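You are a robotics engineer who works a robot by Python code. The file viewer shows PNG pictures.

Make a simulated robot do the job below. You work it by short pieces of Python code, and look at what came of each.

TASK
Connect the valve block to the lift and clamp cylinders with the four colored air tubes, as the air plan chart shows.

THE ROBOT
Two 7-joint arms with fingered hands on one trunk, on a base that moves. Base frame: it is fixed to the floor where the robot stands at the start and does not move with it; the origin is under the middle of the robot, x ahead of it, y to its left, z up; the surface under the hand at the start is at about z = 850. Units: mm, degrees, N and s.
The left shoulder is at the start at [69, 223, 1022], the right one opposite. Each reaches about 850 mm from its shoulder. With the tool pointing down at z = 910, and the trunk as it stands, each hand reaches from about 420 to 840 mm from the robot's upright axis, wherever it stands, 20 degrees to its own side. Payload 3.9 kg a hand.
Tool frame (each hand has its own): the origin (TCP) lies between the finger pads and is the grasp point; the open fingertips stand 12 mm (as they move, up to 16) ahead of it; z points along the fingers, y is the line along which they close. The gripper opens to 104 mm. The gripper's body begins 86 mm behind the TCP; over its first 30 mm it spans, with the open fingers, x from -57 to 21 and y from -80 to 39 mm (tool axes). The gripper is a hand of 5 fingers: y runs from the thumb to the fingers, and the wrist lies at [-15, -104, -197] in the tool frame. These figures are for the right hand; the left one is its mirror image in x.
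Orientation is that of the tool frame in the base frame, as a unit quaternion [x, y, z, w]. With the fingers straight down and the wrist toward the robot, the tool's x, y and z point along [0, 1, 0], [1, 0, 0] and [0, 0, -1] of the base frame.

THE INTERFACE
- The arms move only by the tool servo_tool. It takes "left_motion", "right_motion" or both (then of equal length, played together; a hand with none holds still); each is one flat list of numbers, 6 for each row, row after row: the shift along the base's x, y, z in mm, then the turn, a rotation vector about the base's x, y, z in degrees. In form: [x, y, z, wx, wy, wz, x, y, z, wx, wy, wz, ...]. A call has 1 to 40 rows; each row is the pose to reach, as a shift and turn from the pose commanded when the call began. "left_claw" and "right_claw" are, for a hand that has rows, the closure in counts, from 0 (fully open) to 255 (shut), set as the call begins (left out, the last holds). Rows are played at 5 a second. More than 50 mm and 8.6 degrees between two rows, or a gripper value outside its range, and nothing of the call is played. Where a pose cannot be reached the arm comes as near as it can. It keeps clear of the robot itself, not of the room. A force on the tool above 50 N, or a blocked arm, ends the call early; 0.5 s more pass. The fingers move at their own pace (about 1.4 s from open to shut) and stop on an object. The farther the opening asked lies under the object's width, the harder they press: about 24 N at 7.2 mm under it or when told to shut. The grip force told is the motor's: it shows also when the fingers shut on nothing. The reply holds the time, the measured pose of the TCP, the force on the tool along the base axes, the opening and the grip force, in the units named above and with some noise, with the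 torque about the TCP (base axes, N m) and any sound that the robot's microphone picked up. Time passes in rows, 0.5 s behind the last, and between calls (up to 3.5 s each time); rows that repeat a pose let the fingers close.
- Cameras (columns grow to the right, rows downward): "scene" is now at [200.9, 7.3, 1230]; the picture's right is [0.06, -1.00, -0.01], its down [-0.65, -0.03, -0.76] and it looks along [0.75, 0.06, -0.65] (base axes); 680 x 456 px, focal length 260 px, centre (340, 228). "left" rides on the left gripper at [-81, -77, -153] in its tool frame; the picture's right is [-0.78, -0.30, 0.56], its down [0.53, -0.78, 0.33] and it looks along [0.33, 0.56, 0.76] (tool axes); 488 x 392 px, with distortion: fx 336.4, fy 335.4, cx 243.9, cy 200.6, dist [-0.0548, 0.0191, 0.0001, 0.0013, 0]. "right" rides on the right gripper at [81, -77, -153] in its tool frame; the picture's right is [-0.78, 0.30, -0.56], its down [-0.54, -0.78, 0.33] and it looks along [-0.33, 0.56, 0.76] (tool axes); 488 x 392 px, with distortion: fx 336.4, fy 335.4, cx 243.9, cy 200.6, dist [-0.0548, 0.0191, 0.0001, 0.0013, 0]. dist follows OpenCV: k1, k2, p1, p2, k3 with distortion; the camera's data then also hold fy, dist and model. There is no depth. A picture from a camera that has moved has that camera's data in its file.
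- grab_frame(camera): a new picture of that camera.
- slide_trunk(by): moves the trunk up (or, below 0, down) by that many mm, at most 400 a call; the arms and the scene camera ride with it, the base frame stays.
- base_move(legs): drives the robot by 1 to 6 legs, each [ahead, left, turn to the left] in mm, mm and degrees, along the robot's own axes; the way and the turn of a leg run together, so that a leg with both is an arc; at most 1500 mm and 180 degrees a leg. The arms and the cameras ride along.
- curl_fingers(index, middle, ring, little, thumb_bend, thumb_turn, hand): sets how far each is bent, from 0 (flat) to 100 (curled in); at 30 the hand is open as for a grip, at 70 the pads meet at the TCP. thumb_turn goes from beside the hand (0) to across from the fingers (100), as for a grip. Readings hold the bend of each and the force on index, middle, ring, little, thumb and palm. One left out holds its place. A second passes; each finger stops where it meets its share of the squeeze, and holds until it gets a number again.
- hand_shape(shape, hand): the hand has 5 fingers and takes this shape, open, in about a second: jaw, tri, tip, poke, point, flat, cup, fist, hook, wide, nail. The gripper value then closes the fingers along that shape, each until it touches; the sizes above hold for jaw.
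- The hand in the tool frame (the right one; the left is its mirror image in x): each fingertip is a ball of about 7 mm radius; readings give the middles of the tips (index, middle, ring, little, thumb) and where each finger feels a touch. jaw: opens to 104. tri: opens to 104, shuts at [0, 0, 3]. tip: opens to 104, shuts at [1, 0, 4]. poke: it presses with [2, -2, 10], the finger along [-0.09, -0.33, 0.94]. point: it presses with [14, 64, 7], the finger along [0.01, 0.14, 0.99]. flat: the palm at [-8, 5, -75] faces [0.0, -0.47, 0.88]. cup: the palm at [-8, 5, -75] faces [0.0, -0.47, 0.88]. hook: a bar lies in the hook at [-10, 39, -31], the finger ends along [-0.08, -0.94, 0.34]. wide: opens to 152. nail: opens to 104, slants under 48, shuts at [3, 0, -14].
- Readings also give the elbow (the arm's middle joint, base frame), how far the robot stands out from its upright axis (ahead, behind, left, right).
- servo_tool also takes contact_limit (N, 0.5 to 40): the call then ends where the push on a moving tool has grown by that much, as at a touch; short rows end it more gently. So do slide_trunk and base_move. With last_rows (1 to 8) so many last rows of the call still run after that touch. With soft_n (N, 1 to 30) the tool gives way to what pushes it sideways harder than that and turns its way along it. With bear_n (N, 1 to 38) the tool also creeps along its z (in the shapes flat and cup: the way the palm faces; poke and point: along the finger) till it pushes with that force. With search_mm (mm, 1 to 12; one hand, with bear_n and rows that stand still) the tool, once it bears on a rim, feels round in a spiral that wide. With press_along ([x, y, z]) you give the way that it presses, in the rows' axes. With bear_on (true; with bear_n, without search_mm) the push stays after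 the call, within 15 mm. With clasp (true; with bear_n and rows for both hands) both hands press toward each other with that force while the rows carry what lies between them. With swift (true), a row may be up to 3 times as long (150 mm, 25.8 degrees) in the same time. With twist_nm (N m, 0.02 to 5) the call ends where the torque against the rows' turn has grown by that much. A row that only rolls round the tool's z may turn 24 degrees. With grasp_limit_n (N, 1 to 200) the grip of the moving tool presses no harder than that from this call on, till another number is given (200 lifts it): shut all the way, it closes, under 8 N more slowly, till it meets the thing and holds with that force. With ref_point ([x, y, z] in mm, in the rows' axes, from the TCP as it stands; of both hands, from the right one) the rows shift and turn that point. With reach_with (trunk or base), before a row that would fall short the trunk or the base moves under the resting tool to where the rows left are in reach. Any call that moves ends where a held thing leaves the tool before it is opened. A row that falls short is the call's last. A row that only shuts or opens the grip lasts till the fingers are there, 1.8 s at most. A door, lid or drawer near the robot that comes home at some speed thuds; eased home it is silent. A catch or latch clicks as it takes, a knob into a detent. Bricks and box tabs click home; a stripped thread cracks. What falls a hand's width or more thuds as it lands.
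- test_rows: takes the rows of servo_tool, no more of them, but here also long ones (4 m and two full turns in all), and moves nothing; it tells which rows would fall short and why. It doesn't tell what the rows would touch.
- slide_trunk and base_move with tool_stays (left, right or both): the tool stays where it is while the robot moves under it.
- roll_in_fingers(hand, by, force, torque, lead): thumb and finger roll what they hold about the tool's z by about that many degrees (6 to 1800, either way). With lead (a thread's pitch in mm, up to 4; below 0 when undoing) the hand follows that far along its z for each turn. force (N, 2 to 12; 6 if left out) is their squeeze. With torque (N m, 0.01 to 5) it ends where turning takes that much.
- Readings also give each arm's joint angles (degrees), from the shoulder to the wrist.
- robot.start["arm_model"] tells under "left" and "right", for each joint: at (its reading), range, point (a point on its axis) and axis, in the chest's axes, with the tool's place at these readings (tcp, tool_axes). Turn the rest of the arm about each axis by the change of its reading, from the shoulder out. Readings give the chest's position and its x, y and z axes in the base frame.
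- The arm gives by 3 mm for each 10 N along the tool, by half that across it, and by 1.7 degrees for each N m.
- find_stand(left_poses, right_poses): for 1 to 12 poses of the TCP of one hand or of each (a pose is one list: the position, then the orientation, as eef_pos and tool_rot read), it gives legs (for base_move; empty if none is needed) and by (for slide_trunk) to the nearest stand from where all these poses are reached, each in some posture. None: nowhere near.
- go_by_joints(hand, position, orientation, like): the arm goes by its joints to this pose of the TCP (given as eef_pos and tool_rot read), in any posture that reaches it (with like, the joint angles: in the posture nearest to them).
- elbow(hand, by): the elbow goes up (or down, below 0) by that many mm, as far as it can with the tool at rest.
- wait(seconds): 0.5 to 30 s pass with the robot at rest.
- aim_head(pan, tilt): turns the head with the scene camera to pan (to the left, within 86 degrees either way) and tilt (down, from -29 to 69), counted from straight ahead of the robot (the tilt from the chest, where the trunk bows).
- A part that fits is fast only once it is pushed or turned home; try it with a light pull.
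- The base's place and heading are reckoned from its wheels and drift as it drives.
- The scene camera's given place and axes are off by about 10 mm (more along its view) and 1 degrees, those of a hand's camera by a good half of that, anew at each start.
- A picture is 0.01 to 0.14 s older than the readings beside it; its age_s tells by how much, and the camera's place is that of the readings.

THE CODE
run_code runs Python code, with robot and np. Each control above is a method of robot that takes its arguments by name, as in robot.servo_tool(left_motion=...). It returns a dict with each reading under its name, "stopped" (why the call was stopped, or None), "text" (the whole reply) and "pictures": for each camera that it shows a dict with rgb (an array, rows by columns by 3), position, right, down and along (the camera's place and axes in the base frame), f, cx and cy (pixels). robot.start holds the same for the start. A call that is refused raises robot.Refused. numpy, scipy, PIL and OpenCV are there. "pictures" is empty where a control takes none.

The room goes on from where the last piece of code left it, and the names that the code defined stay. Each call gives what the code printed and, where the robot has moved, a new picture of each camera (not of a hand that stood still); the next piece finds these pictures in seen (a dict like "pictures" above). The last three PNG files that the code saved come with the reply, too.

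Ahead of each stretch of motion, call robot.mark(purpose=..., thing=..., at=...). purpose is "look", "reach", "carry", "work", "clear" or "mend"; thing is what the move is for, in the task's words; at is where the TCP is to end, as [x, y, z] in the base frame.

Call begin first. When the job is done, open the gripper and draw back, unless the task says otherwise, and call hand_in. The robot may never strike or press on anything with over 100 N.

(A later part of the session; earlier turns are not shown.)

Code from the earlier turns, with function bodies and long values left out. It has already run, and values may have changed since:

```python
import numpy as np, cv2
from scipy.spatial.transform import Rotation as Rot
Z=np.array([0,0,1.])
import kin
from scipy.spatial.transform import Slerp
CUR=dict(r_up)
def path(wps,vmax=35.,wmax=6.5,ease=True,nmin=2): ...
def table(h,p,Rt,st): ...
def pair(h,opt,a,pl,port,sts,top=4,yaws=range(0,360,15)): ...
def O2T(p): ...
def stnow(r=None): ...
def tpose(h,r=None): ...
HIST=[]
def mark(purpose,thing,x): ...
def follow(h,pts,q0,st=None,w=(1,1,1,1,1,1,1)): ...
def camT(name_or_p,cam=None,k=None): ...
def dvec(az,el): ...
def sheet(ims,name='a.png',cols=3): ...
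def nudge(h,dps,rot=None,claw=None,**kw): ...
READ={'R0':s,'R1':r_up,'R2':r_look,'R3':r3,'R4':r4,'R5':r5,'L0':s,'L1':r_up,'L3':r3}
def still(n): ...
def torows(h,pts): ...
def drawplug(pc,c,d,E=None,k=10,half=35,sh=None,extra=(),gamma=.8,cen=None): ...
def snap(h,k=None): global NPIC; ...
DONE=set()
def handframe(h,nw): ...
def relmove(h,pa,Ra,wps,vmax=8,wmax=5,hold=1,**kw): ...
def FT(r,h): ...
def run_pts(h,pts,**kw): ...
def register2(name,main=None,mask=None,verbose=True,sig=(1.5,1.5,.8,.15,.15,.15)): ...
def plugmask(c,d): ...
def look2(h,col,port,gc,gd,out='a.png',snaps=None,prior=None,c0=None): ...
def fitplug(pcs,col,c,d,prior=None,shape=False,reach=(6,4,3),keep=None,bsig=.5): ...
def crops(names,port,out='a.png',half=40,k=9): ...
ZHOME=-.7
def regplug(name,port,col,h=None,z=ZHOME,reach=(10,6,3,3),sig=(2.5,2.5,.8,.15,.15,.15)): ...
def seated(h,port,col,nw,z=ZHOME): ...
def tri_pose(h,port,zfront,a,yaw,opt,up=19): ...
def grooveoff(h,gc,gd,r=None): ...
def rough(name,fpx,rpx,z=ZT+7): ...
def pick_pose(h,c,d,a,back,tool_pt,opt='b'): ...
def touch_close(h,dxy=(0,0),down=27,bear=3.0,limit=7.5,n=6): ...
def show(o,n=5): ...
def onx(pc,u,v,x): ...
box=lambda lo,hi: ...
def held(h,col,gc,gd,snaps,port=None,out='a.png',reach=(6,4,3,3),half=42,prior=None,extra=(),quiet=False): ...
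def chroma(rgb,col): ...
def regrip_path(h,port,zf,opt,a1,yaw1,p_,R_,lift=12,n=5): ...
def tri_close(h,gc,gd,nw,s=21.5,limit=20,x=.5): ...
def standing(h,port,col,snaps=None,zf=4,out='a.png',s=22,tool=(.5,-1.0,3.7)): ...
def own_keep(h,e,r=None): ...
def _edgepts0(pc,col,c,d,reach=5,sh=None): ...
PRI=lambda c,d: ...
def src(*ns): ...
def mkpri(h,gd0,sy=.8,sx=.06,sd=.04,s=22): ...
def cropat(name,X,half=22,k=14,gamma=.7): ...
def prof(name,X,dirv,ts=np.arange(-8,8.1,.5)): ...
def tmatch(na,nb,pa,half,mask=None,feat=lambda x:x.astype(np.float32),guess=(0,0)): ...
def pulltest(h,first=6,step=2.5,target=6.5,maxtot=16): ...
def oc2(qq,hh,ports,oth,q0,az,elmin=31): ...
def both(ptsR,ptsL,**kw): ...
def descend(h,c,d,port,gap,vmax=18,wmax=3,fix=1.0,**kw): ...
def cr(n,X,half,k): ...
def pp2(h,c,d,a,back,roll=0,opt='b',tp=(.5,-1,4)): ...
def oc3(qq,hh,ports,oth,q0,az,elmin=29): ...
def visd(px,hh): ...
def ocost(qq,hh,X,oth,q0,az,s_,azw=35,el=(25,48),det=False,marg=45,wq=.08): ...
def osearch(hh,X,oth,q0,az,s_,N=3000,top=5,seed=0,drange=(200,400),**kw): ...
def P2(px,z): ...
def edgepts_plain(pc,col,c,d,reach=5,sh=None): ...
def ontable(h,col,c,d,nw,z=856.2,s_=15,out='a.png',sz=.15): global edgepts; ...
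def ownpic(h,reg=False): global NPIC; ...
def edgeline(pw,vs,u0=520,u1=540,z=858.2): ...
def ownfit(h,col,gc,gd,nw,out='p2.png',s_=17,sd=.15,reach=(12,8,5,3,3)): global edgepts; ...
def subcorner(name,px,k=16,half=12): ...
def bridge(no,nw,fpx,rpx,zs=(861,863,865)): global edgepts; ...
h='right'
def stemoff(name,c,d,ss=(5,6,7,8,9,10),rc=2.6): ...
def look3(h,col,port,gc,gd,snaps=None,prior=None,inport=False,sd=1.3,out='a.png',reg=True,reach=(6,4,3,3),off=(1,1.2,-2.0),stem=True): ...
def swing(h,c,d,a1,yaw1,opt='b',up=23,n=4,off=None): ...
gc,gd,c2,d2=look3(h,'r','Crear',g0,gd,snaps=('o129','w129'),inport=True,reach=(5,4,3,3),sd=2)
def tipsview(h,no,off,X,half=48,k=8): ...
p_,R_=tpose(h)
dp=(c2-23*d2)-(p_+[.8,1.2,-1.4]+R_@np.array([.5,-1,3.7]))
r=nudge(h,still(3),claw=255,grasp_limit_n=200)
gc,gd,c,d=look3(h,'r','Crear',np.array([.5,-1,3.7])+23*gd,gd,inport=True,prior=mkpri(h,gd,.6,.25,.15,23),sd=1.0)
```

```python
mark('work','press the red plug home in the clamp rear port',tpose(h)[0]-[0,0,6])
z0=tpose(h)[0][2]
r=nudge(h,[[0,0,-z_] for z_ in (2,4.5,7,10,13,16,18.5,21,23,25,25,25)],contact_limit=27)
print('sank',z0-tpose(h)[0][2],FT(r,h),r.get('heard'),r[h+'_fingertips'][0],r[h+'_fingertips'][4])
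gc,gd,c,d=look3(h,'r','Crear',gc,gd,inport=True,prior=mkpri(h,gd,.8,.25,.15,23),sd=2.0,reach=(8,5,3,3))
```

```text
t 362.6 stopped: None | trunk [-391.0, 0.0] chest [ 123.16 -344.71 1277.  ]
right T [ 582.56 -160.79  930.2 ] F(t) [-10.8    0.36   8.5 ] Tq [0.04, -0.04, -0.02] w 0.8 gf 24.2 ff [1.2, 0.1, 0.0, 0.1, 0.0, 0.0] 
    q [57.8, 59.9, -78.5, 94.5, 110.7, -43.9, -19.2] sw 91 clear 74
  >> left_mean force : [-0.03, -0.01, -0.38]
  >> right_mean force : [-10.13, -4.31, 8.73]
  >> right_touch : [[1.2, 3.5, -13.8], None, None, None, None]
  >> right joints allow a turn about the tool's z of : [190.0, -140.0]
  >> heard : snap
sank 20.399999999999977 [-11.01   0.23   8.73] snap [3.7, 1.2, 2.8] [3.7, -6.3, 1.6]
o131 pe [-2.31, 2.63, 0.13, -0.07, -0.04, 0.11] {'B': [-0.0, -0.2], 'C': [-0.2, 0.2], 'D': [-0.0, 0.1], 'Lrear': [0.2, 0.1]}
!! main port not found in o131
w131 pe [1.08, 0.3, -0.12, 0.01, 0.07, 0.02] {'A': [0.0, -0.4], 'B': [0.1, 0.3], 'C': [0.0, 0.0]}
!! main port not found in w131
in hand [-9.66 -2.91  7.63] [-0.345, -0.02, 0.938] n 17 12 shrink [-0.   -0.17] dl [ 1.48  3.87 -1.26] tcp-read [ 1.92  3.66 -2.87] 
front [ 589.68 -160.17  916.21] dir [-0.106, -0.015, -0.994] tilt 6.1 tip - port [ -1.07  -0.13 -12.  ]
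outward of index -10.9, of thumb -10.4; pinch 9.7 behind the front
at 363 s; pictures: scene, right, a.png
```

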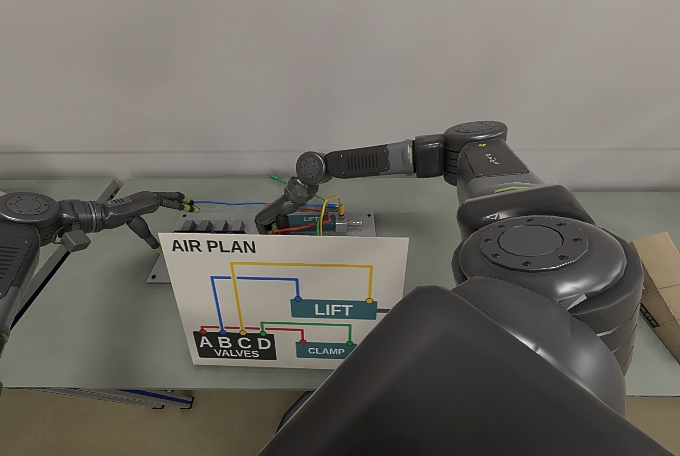

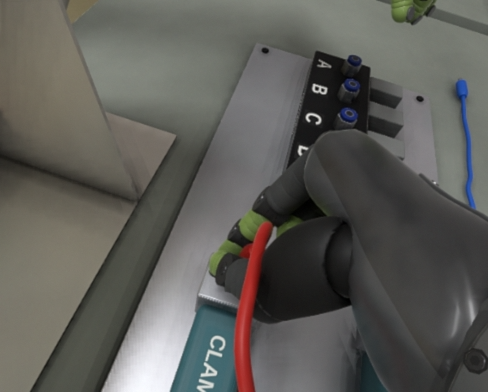

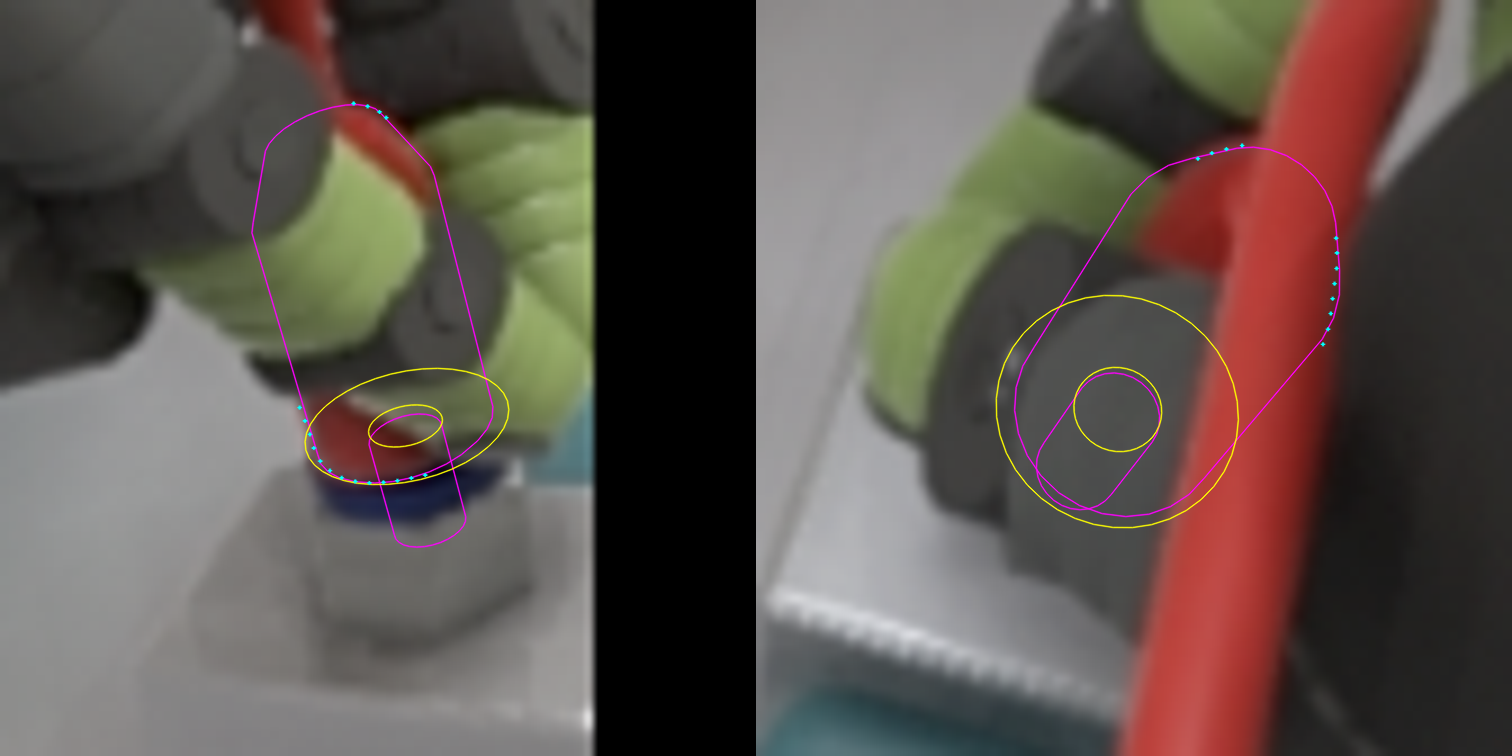

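```python
mark('work','check the red plug with a light pull',np.array([589.5,-162,943.5]))
r=nudge(h,[[0,0,2],[0,0,6],[.4,0,11],[.8,0,15],[1,0,17.5],[1,0,17.5]],claw=182)
print(FT(r,h),r.get('heard'))
no,nw=snap(h);g0=np.array([.5,-1,3.7])+21*np.array([-.44,0,.9])
gc,gd,c,d=look3(h,'r','Crear',g0,[-.44,0,.9],snaps=(no,nw),inport=True,sd=1.0,reach=(7,5,3,3));print(ZHOME)
```

```text
t 364.3 stopped: None | trunk [-391.0, 0.0] chest [ 126.36 -344.18 1277.2 ]
right T [ 590.43 -162.79  944.2 ] F(t) [-0.03 -0.31 -0.2 ] Tq [0.02, -0.02, -0.04] w 29.9 gf 0.0 ff [0.0, 0.1, 0.0, 0.0, 0.0, 0.1] 
    q [59.1, 61.0, -77.7, 95.5, 110.4, -45.4, -17.7] sw 90 clear 78
  >> right joints allow a turn about the tool's z of : [190.0, -140.0]
[-0.03 -0.31 -0.2 ] None
o132 pe [-2.21, 3.14, -0.45, -0.02, -0.01, 0.07] {'B': [-0.1, -0.0], 'C': [-0.2, 0.3], 'D': [0.0, 0.1], 'Lrear': [0.2, -0.3]}
!! main port not found in o132
w132 pe [0.21, 1.07, -0.03, -0.02, 0.02, 0.01] {'A': [0.1, -0.6], 'B': [-0.0, 0.3], 'C': [0.0, 0.2]}
!! main port not found in w132
in hand [-10.33   1.38  24.05] [-0.415, 0.008, 0.91] n 46 45 shrink [-0.31 -0.38] dl [-0.09  0.65  0.67] tcp-read [ 0.43  1.18 -1.88] 
front [ 589.68 -160.19  916.17] dir [-0.025, 0.009, -1.0] tilt 1.5 tip - port [ -0.18   0.11 -12.1 ]
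outward of index -1.1, of thumb -1.4; pinch 23.0 behind the front
-0.7
at 364 s; pictures: scene, right, a.png
```

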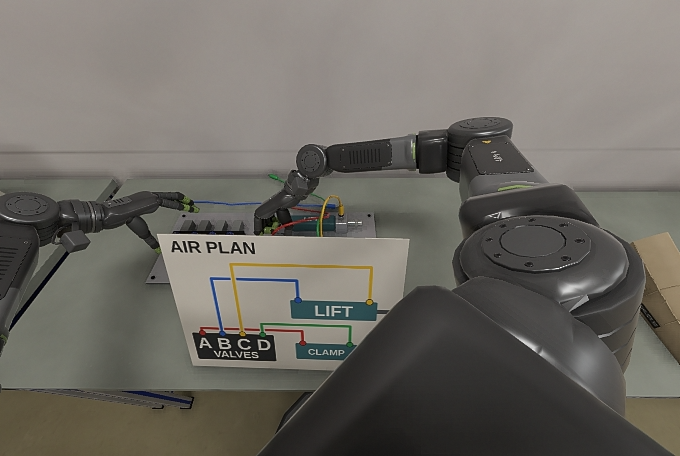

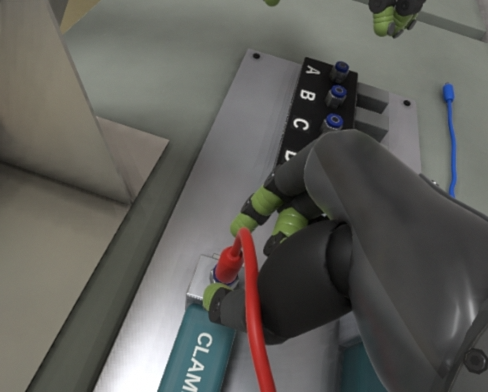

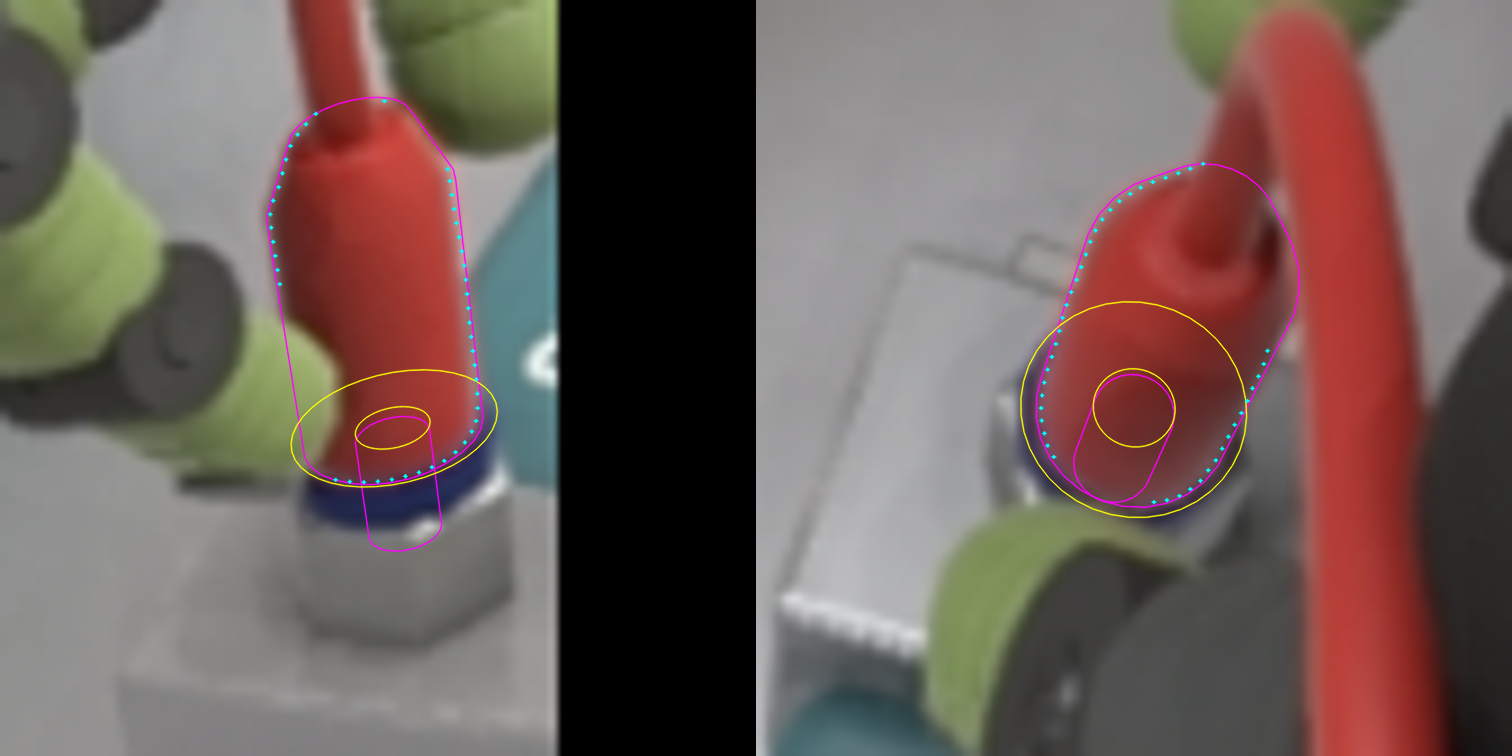

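```python
p_,R_=tpose(h);dp=R_@((gc-21*gd)-np.array([.5,-1,3.7]))+[.5,0,0];print(dp)
r=nudge(h,[dp*.6,dp,dp],claw=198)
r=nudge(h,still(3),claw=255,grasp_limit_n=200);print(r[h+'_fingertips'][0],r[h+'_fingertips'][4],FT(r,h))
r=pulltest(h,first=3,step=1.5,target=6.5,maxtot=12)
```

```text
[ 1.94  2.17 -2.05]
t 365.5 stopped: None | trunk [-391.0, 0.0] chest [ 126.18 -344.09 1277.2 ]
right T [ 592.47 -159.22  942.2 ] F(t) [ 0.14  1.04 -0.3 ] Tq [-0.01, 0.0, -0.03] w 19.8 gf 0.0 ff [0.0, 0.0, 0.0, 0.1, 0.1, 0.1] 
    q [59.1, 60.3, -77.6, 94.6, 110.4, -45.5, -18.0] sw 90 clear 76
  >> right joints allow a turn about the tool's z of : [190.0, -140.0]
t 367.4 stopped: None | trunk [-391.0, 0.0] chest [ 126.2  -344.54 1277.2 ]
right T [ 591.77 -160.77  942.1 ] F(t) [ 0.76 -3.19  0.4 ] Tq [-0.01, -0.04, 0.03] w 4.8 gf 10.8 ff [10.8, 0.1, 0.0, 0.0, 11.6, 0.1] 
    q [59.1, 60.3, -77.7, 94.6, 110.4, -45.6, -18.0] sw 90 clear 76
  >> left_mean force : [-0.12, 0.21, 0.18]
  >> right_mean force : [0.68, -0.42, 0.46]
  >> right_touch : [[3.6, 5.4, 5.2], None, None, None, [1.4, -8.4, 4.4]]
  >> right joints allow a turn about the tool's z of : [190.0, -140.0]
[3.0, 10.1, 4.6] [0.1, -13.1, 2.8] [ 0.45 -0.66  0.46]
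up 3 rose 1.6 F [-0.83 -2.59 -4.3 ] [0.3, -2.7, -4.3] None [2.2, 8.5, 3.6] [-3.6, -11.6, 3.0]
up 4.5 rose 2.0 F [-1.44 -1.98 -6.5 ] [-0.5, -2.4, -6.5] None [2.2, 8.5, 3.6] [-5.9, -11.6, 3.0]
up 6.0 rose 2.1 F [-2.51 -2.16 -9.6 ] [-1.4, -3.0, -9.6] None [1.9, 8.2, 4.5] [-5.9, -11.6, 3.0]
at 370 s; pictures: scene, right
```

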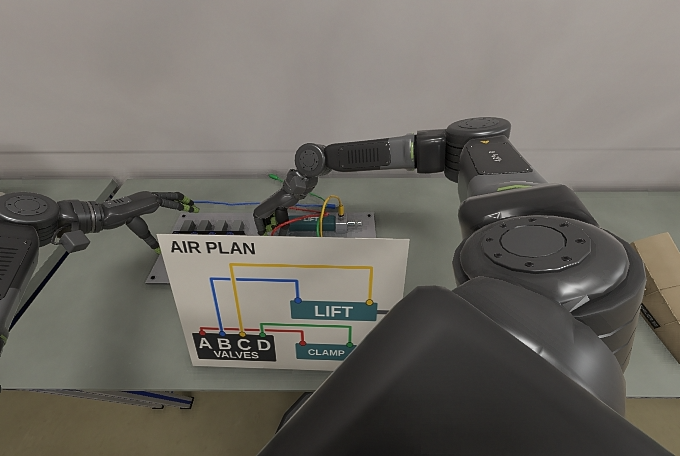

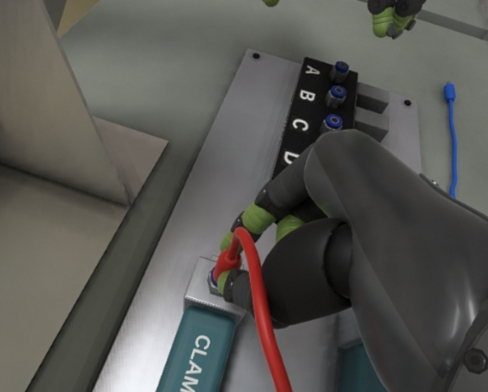

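```python
DONE.add('Crear')
r=nudge(h,[[0,0,-2.5],[0,0,-5]])
print(FT(r,h))
mark('clear','red plug in the clamp rear port',tpose(h)[0]+[30,0,65])
p_,R_=tpose(h);zt=R_[:,2]
r=nudge(h,[[0,0,0],[0,0,.5]]+[-zt*t for t in (8,22,42,62,76)],claw=170)
print(r[h+'_fingertips'],r.get('heard'))
```

```text
t 370.1 stopped: None | trunk [-391.0, 0.0] chest [ 125.43 -344.3  1278.5 ]
right T [ 590.81 -161.21  943.7 ] F(t) [-0.84 -4.56  0.3 ] Tq [-0.06, -0.04, 0.02] w 2.2 gf 23.9 ff [22.9, 0.0, 0.1, 0.0, 26.3, 0.0] 
    q [59.1, 60.3, -77.4, 94.7, 110.3, -45.9, -17.6] sw 90 clear 77
  >> right_touch : [[1.3, 5.0, 3.8], None, None, None, [-4.5, -7.7, 2.6]]
  >> right joints allow a turn about the tool's z of : [190.0, -140.0]
[-0.84 -4.56  0.3 ]
t 373.9 stopped: None | trunk [-392.0, -1.0] chest [ 127.45 -343.46 1277.8 ]
right T [ 626.09 -161.51 1009.7 ] F(t) [ 0.14 -0.17 -0.1 ] Tq [-0.02, 0.01, -0.01] w 37.4 gf 0.0 ff [0.0, 0.0, 0.0, 0.0, 0.0, 0.0] 
    q [65.0, 61.7, -72.8, 92.0, 113.6, -55.9, -17.0] sw 86 clear 87
  >> right joints allow a turn about the tool's z of : [210.0, -90.0]
[[-0.3, 24.5, 3.6], [-7.4, -3.9, -47.4], [-25.3, -6.4, -55.5], [-35.4, -8.0, -61.4], [0.2, -24.6, 2.5]] None
at 374 s; pictures: scene, right
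```

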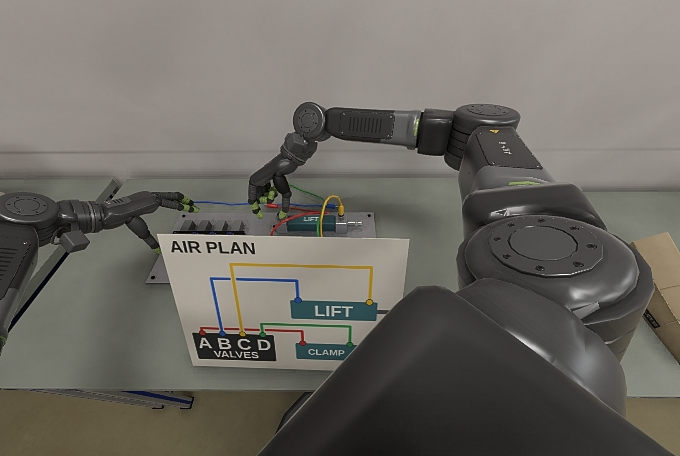

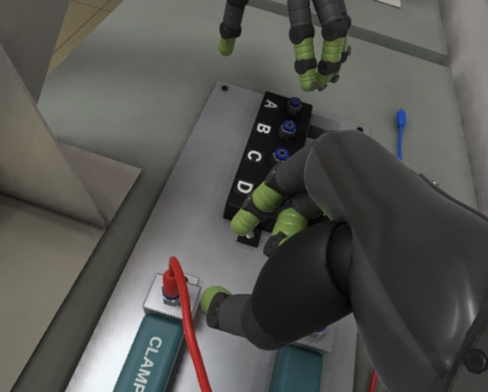

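```python
st=stnow();yN=(np.array([448,-500.]),dvec(-140,0)[:2])
for opt in 'ab':
    for a in (25,38):
        o=pair('right',opt,a,yN,'C',[st],top=0);show(o,4)
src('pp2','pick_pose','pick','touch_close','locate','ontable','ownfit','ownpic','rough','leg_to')
```

```text
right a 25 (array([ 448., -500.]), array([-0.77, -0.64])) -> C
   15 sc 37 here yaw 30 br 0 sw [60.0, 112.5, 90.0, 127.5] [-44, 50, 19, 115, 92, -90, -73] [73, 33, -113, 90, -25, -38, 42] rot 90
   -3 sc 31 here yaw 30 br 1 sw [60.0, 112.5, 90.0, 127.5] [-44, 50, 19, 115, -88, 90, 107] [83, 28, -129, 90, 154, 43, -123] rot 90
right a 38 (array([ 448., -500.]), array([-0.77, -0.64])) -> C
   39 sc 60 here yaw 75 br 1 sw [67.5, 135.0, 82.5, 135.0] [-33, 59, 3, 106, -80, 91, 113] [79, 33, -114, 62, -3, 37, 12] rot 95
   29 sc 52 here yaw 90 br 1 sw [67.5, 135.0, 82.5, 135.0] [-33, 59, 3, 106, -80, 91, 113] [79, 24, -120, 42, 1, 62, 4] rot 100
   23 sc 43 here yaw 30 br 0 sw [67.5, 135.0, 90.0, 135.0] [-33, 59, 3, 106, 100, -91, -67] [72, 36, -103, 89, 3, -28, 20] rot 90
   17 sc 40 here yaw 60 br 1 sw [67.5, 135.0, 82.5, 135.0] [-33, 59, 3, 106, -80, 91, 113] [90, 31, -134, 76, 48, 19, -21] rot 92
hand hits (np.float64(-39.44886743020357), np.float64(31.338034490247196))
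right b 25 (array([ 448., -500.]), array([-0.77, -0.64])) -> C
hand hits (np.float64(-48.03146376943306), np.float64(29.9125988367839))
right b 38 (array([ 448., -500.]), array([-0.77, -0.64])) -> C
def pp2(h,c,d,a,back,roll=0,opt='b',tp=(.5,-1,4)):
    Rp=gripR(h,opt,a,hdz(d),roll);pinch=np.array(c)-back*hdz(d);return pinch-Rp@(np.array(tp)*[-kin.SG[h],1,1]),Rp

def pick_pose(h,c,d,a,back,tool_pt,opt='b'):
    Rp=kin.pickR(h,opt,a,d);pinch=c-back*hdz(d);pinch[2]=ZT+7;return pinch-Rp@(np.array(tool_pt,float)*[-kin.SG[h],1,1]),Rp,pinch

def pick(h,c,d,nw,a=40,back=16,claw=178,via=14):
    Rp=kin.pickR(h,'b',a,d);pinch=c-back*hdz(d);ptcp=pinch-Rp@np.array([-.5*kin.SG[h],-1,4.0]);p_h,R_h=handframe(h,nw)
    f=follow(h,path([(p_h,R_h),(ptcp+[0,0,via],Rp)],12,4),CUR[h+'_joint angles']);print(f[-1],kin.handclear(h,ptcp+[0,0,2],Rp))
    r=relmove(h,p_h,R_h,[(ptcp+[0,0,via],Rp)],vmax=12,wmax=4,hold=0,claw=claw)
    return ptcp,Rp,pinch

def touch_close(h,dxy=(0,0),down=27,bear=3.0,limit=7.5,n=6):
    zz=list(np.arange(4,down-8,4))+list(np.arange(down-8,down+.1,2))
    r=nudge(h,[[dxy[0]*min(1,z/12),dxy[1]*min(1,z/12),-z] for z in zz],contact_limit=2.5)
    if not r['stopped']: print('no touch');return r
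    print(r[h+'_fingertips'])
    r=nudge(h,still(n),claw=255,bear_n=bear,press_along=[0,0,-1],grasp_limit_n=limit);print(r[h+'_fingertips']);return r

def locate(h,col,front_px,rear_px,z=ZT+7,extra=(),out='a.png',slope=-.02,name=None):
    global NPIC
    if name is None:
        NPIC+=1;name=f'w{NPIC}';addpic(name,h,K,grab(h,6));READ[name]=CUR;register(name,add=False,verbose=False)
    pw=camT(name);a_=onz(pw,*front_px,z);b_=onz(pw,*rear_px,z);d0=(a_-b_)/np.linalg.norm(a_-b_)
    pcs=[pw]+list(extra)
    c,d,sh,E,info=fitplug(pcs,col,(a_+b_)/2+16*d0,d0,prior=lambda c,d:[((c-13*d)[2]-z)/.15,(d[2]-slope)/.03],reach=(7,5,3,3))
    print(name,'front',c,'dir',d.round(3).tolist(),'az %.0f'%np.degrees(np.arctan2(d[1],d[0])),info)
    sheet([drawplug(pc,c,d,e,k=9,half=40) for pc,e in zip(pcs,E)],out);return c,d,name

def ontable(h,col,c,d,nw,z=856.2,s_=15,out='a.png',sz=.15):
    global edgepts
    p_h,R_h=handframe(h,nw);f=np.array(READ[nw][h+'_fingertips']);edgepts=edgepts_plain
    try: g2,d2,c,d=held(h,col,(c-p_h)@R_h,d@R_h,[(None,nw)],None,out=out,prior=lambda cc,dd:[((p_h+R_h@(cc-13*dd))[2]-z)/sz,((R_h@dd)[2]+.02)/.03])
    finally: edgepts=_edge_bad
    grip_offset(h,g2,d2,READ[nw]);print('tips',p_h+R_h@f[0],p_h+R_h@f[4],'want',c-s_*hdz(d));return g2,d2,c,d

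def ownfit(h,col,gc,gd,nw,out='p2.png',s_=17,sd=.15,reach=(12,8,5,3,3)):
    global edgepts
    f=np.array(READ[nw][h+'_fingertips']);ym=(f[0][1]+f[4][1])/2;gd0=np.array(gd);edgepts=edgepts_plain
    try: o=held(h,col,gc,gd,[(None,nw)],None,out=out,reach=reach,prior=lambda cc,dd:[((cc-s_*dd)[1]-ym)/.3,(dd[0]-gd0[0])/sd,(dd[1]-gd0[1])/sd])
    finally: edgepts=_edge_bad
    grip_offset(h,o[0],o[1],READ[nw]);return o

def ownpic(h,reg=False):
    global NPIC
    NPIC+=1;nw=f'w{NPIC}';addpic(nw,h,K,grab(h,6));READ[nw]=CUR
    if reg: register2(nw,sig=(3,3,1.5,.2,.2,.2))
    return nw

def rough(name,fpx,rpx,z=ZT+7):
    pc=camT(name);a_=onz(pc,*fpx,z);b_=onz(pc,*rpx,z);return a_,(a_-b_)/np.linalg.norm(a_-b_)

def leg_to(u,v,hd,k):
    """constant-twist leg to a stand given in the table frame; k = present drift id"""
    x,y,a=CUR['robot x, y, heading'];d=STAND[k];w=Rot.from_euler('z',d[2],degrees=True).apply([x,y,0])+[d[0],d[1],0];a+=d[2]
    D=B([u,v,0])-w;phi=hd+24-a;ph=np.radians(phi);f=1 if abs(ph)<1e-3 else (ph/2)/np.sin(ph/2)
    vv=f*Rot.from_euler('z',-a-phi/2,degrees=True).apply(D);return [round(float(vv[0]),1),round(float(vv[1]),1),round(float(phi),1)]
at 374 s; pictures: none, as the robot has not moved
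```

```python
np.set_printoptions(precision=1,suppress=True,linewidth=170)
cY=np.array([448,-500,856.2]);dY=dvec(-140,0)
ph,Rp=pp2(h,cY,dY,38,15,0,'a');print(ph,Rp,kin.handclear(h,ph,Rp))
t_=table(h,ph+[0,0,45],Rp,st)
for i,sw in enumerate(kin.SW):
    if t_[0][i,0]>10: print(sw,t_[0][i,0].round(),t_[1][i,0])
q0=CUR[h+'_joint angles'];p0,R0=tpose(h);sl=Slerp([0,1],Rot.from_matrix([R0,Rp]));print(np.degrees(Rot.from_matrix(Rp@R0.T).as_rotvec()))
pts=path([(p0,R0),(np.array([635,-220,1062.]),sl(.1).as_matrix()),(np.array([620,-420,1070.]),sl(.5).as_matrix()),(np.array([520,-505,1000.]),sl(.9).as_matrix()),(ph+[12,8,50],Rp)],35,6)
f=follow(h,pts,q0);print(np.c_[[p for p,_ in pts],f])
print(robot.test_rows(right_motion=torows(h,pts))['text'][:600])
```

```text
[ 461.  -487.8  859. ] [[-0.6 -0.6 -0.5]
 [-0.5  0.8 -0.4]
 [ 0.6  0.  -0.8]] (np.float64(60.828596950579936), np.float64(9.310045836667541))
67.5 13.0 [ -28.1   47.1   16.4  111.    95.3 -110.5  -58.6]
75.0 32.0 [ -30.5   52.8   13.6  111.    99.  -104.2  -59.4]
82.5 51.0 [-32.8  58.6  10.9 111.  102.7 -97.9 -60.6]
90.0 60.0 [-34.8  64.5   8.2 111.  106.5 -91.7 -62.2]
97.5 60.0 [-36.7  70.4   5.3 111.  110.4 -85.6 -64.2]
105.0 47.0 [-38.   76.3   2.  111.  114.7 -79.7 -66.7]
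112.5 29.0 [-37.7  82.3  -2.9 111.  119.3 -74.  -69.7]
120.0 12.0 [-21.   88.1 -24.1 111.  124.3 -68.6 -73.2]
[-3.9 11.5 41.8]
[[ 628.3 -170.7 1021.4   65.4   62.9  -71.7   92.2  114.8  -58.2  -17.9   85.1   91.2  125.1  115.9]
 [ 632.1 -188.7 1042.9   66.8   65.4  -70.4   93.1  117.3  -62.   -19.2   84.6   99.6  142.5  135.9]
 [ 634.9 -215.9 1061.3   67.5   69.   -69.1   94.   120.4  -66.1  -21.9   84.6  108.7  140.1  156.2]
 [ 634.6 -249.1 1064.5   66.9   72.9  -68.9   94.6  124.2  -69.6  -27.    86.1  117.7  133.3  167.4]
 [ 633.4 -282.3 1066.5   65.3   76.7  -68.1   95.1  127.2  -73.1  -31.9   87.6  126.1  128.2  165.2]
 [ 631.5 -315.6 1067.9   64.4   80.6  -68.3   95.6  130.   -76.3  -36.8   89.6  122.2  124.4  160.3]
 [ 629.  -348.8 1069.    62.4   84.2  -67.5   95.8  132.3  -79.6  -41.7   91.6  119.3  121.5  160.1]
 [ 625.7 -382.  1069.7   64.2   87.8  -71.    95.8  134.5  -83.   -46.8   94.1  117.2  119.4  162.6]
 [ 620.9 -415.  1070.    -6.7   78.2   10.4   95.6  125.1  -96.9  -43.4   79.1  116.   118.3  170. ]
 [ 607.9 -444.7 1064.9  -14.4   73.7   20.9   96.8  122.4 -104.4  -45.2   74.6  121.9  108.5  177.2]
 [ 587.  -467.5 1052.7  -20.5   68.7   28.1  100.1  119.5 -109.4  -46.2   71.1  137.8   88.   181.8]
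 [ 563.8 -485.8 1037.4  -26.1   64.7   32.5  103.8  117.3 -112.1  -48.1   70.1  140.5   70.4  176.3]
 [ 539.7 -499.6 1019.   -31.9   62.3   34.3  107.2  115.5 -112.2  -51.2   72.1  145.3   58.4  165. ]
 [ 516.6 -504.9  995.9  -33.9   60.1   31.5  110.   112.5 -111.7  -54.    73.6  139.1   49.5  143.1]
 [ 498.5 -501.8  968.1  -34.1   58.2   26.7  111.2  108.8 -109.   -56.    75.1  122.6   45.9  115.2]
 [ 484.5 -493.6  939.   -31.8   56.5   19.8  111.   104.7 -106.4  -57.7   75.6  109.1   45.6   84.5]
 [ 476.5 -485.   918.9  -28.9   55.2   14.4  110.   101.9 -105.   -58.4   75.1  101.9   47.5   63.3]
 [ 473.  -479.8  909.   -27.2   54.4   11.6  109.4  100.4 -104.3  -58.6   74.6   99.1   49.1   53.4]]
every row is in reach
right fingertips at the last pose, as now bent (base frame): [[598.0, -230.0, 906.0], [641.0, -208.0, 942.0], [651.0, -194.0, 938.0], [658.0, -183.0, 936.0], [644.0, -251.0, 907.0]]
at 374 s; pictures: scene
```

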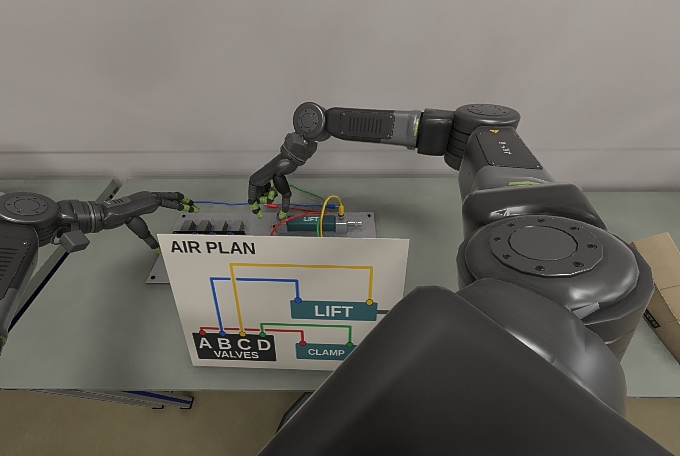

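```python
np.set_printoptions(precision=2,suppress=True,linewidth=170)
pts=path([(p0,R0),(np.array([635,-220,1062.]),sl(.08).as_matrix()),(np.array([620,-420,1070.]),sl(.35).as_matrix()),(np.array([525,-500,995.]),sl(.72).as_matrix()),(ph+[10,6,48],Rp)],35,6)
f=follow(h,pts,q0);print(f[:,5].min(),f[:,8:].min(0))
mark('reach','yellow tube free plug',ph)
r=run_pts(h,pts,right_claw=176)
```

```text
-111.7015759734712 [91.33 48.22 52.6 ]
t 378.6 stopped: None | trunk [-392.0, -1.0] chest [ 125.89 -345.72 1275.3 ]
right T [ 471.74 -480.25  906.8 ] F(t) [-0.22 -0.01 -0.3 ] Tq [0.02, -0.01, 0.01] w 34.5 gf 0.0 ff [0.1, 0.1, 0.1, 0.0, 0.0, 0.1] 
    q [45.0, 88.5, -89.0, 109.8, 126.3, -69.1, -73.5] sw 120 clear 106
  >> right joints allow a turn about the tool's z of : [190.0, -140.0]
[0.9, 22.6, 2.5] [0.2, -24.6, 2.5]
at 379 s; pictures: scene, right
```

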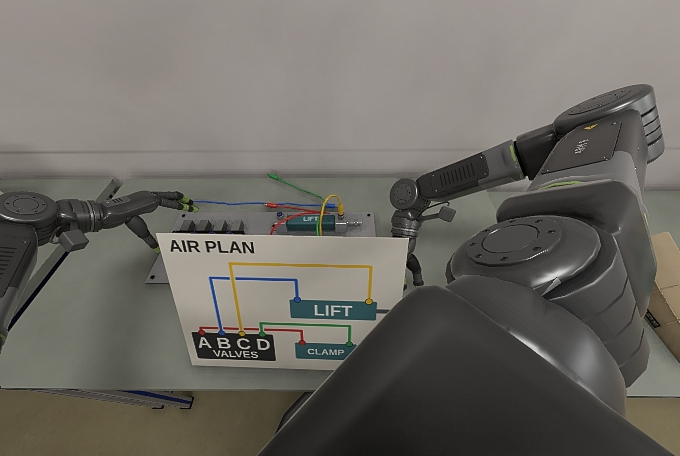

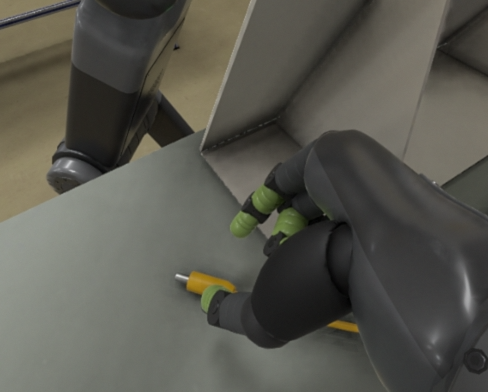

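```python
nw=ownpic(h);c,d=rough(nw,(190,282),(232,291));print(c,d)
g2,d2,c,d=ontable(h,'y',c,d,nw);print(np.degrees(np.arctan2(d[1],d[0])))
```

```text
[ 447.13 -505.36  856.2 ] [-0.72 -0.7   0.  ]
in hand [-4.03 -0.78 61.66] [0.777, 0.018, 0.629] [(47, -0.21, 0.05)] 
front [ 445.72 -504.55  855.93] dir [-0.777, -0.63, -0.02] tilt 88.8 tcp(cam)-tcp(read) [-0.05 -1.38  0.3 ]
outward of index 49.1, of thumb 48.6; pinch 33.7 behind the front
tips [ 455.44 -465.77  905.65] [ 486.23 -501.54  905.27] want [ 457.37 -495.11  855.93]
-140.97045529426327
at 379 s; pictures: a.png
```

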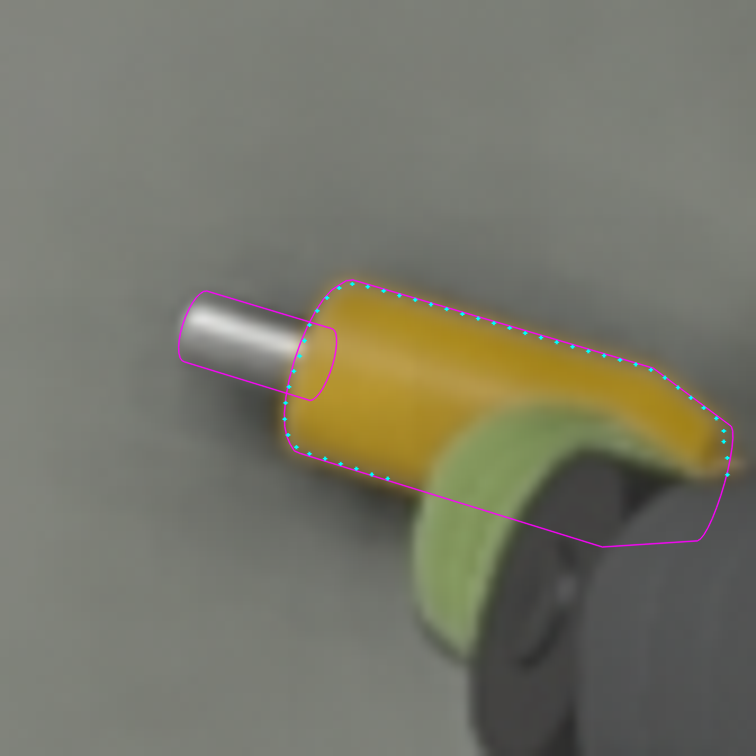

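```python
ph,Rp=pp2(h,c,d,36,17,0,'a');p_h,R_h=handframe(h,nw);print(ph,kin.handclear(h,ph+[0,0,3],Rp))
r=relmove(h,p_h,R_h,[(ph+[1,1,26],Rp),(ph+[0,0,10],Rp)],vmax=12,wmax=3,hold=0,claw=182)
nw=ownpic(h);g2,d2,c,d=ontable(h,'y',c,d,nw,s_=17);print(np.degrees(np.arctan2(d[1],d[0])))
```

```text
[ 460.43 -491.33  858.88] (np.float64(61.25662181613882), np.float64(13.6157409772228))
t 380.2 stopped: None | trunk [-392.0, -1.0] chest [ 125.89 -345.72 1275.3 ]
right T [ 458.78 -491.52  869.2 ] F(t) [-0.1   0.26  0.1 ] Tq [0.02, 0.01, 0.0] w 29.2 gf 0.1 ff [0.0, 0.0, 0.0, 0.0, 0.1, 0.1] 
    q [40.6, 86.8, -91.9, 107.9, 125.7, -61.8, -78.5] sw 126 clear 110
  >> right joints allow a turn about the tool's z of : [190.0, -140.0]
in hand [ 7.27 -0.83 19.24] [0.797, 0.006, 0.604] [(70, -0.21, 0.06)] 
front [ 445.37 -503.09  855.95] dir [-0.778, -0.628, -0.019] tilt 88.9 tcp(cam)-tcp(read) [-0.61 -0.04 -1.98]
outward of index 7.4, of thumb 7.0; pinch 15.7 behind the front
tips [ 442.96 -476.22  863.63] [ 471.74 -510.04  863.28] want [ 458.6  -492.42  855.95]
-141.1166875707092
at 380 s; pictures: scene, right, a.png
```

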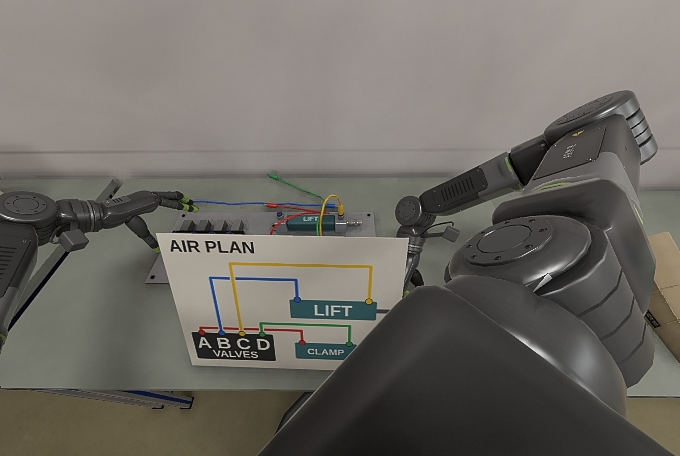

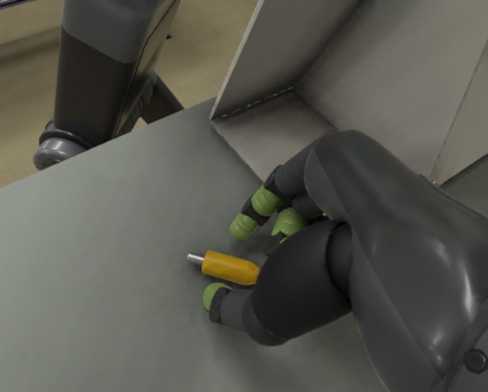

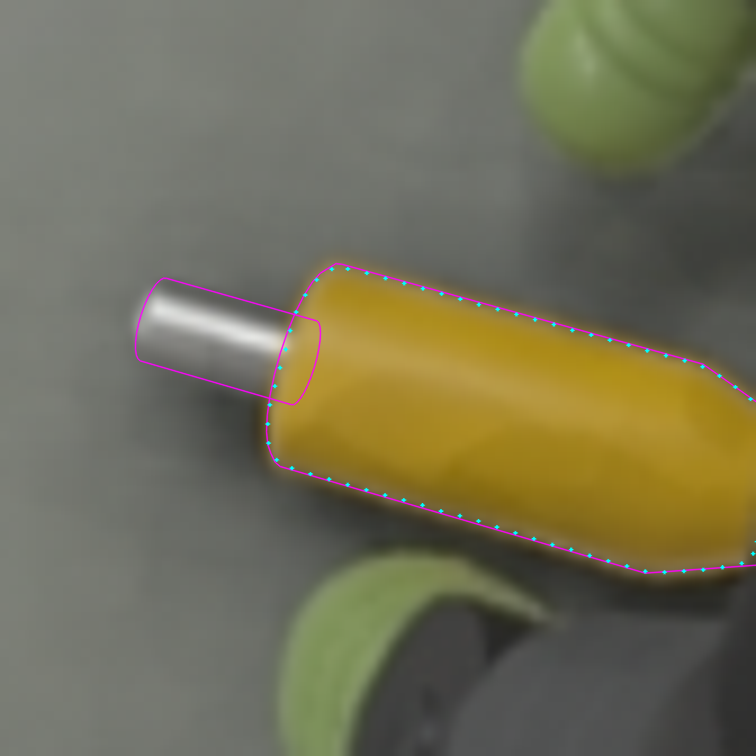

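```python
r=nudge(h,[[.5,.3,-z_] for z_ in (2,4,5.5,7,8.5,10,11.5,13)],claw=198,contact_limit=4.5);print(r[h+'_fingertips'][0],r[h+'_fingertips'][4])
if r['stopped']:
    r=nudge(h,[[0,0,-1],[0,0,-1.5],[0,0,-1.5],[0,0,-1.5],[0,0,-1.5]],claw=255,grasp_limit_n=8);print(r[h+'_fingertips'][0],r[h+'_fingertips'][4],FT(r,h))
nw=ownpic(h);g2,d2,c,d=ontable(h,'y',c,d,nw,s_=17);gc,gd,_,_=ownfit(h,'y',g2,d2,nw,s_=17)
```

```text
t 382.0 stopped: stopped in row 6 (right hand): the force on the tool changed by as much as was asked; the commanded pose now lies on the row's line, as far along as the tool got | trunk [-390.0, 1.0] chest [ 125.98 -345.76 1275.3 ]
right T [ 459.88 -491.25  863.  ] F(t) [ 0.18 -0.08  2.7 ] Tq [-0.04, -0.03, 0.0] w 24.8 gf 0.0 ff [0.0, 0.0, 0.0, 0.1, 1.3, 0.0] 
    q [40.1, 85.9, -92.0, 106.8, 125.8, -61.5, -79.0] sw 126 clear 112
  >> right_touch : [None, None, None, None, [-5.1, -21.0, 11.1]]
  >> right joints allow a turn about the tool's z of : [200.0, -140.0]
  >> stopped in row 6 (right hand) : the force on the tool changed by as much as was asked; the commanded pose now lies on the row's line, as far along as the tool got
[0.4, 19.3, 4.2] [0.3, -18.8, 2.8]
t 383.5 stopped: None | trunk [-390.0, 1.0] chest [ 125.85 -345.81 1275.3 ]
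right T [ 460.56 -491.45  862.4 ] F(t) [ 0.08 -0.8   1.9 ] Tq [-0.02, -0.04, 0.02] w 10.6 gf 6.5 ff [7.3, 0.0, 0.0, 0.0, 8.5, 0.0] 
    q [40.1, 85.8, -92.0, 106.6, 125.8, -61.5, -79.1] sw 126 clear 112
  >> left_mean force : [0.01, -0.02, 0.41]
  >> right_mean force : [0.56, -0.12, 2.81]
  >> right_touch : [[1.1, 7.1, 4.2], None, None, None, [-0.7, -6.0, 6.1]]
  >> right joints allow a turn about the tool's z of : [200.0, -140.0]
[1.0, 11.9, 4.1] [1.2, -10.7, 3.3] [ 0.46 -0.34  2.81]
in hand [11.91  1.49 15.68] [0.796, -0.017, 0.605] [(46, -0.23, 0.13)] 
front [ 444.79 -502.84  855.97] dir [-0.765, -0.644, -0.018] tilt 89.0 tcp(cam)-tcp(read) [-0.21 -0.62 -0.8 ]
outward of index 2.6, of thumb 3.4; pinch 15.8 behind the front
tips [ 450.34 -484.88  858.85] [ 464.85 -502.21  859.67] want [ 457.79 -491.88  855.97]
in hand [13.1   0.16 12.93] [0.811, -0.026, 0.585] [(46, -0.34, 0.14)] 
front [ 446.13 -503.44  858.9 ] dir [-0.759, -0.652, 0.007] tilt 90.4 tcp(cam)-tcp(read) [-0.21 -0.62 -0.8 ]
outward of index 0.1, of thumb 0.9; pinch 15.1 behind the front
at 383 s; pictures: scene, right, a.png, p2.png
```

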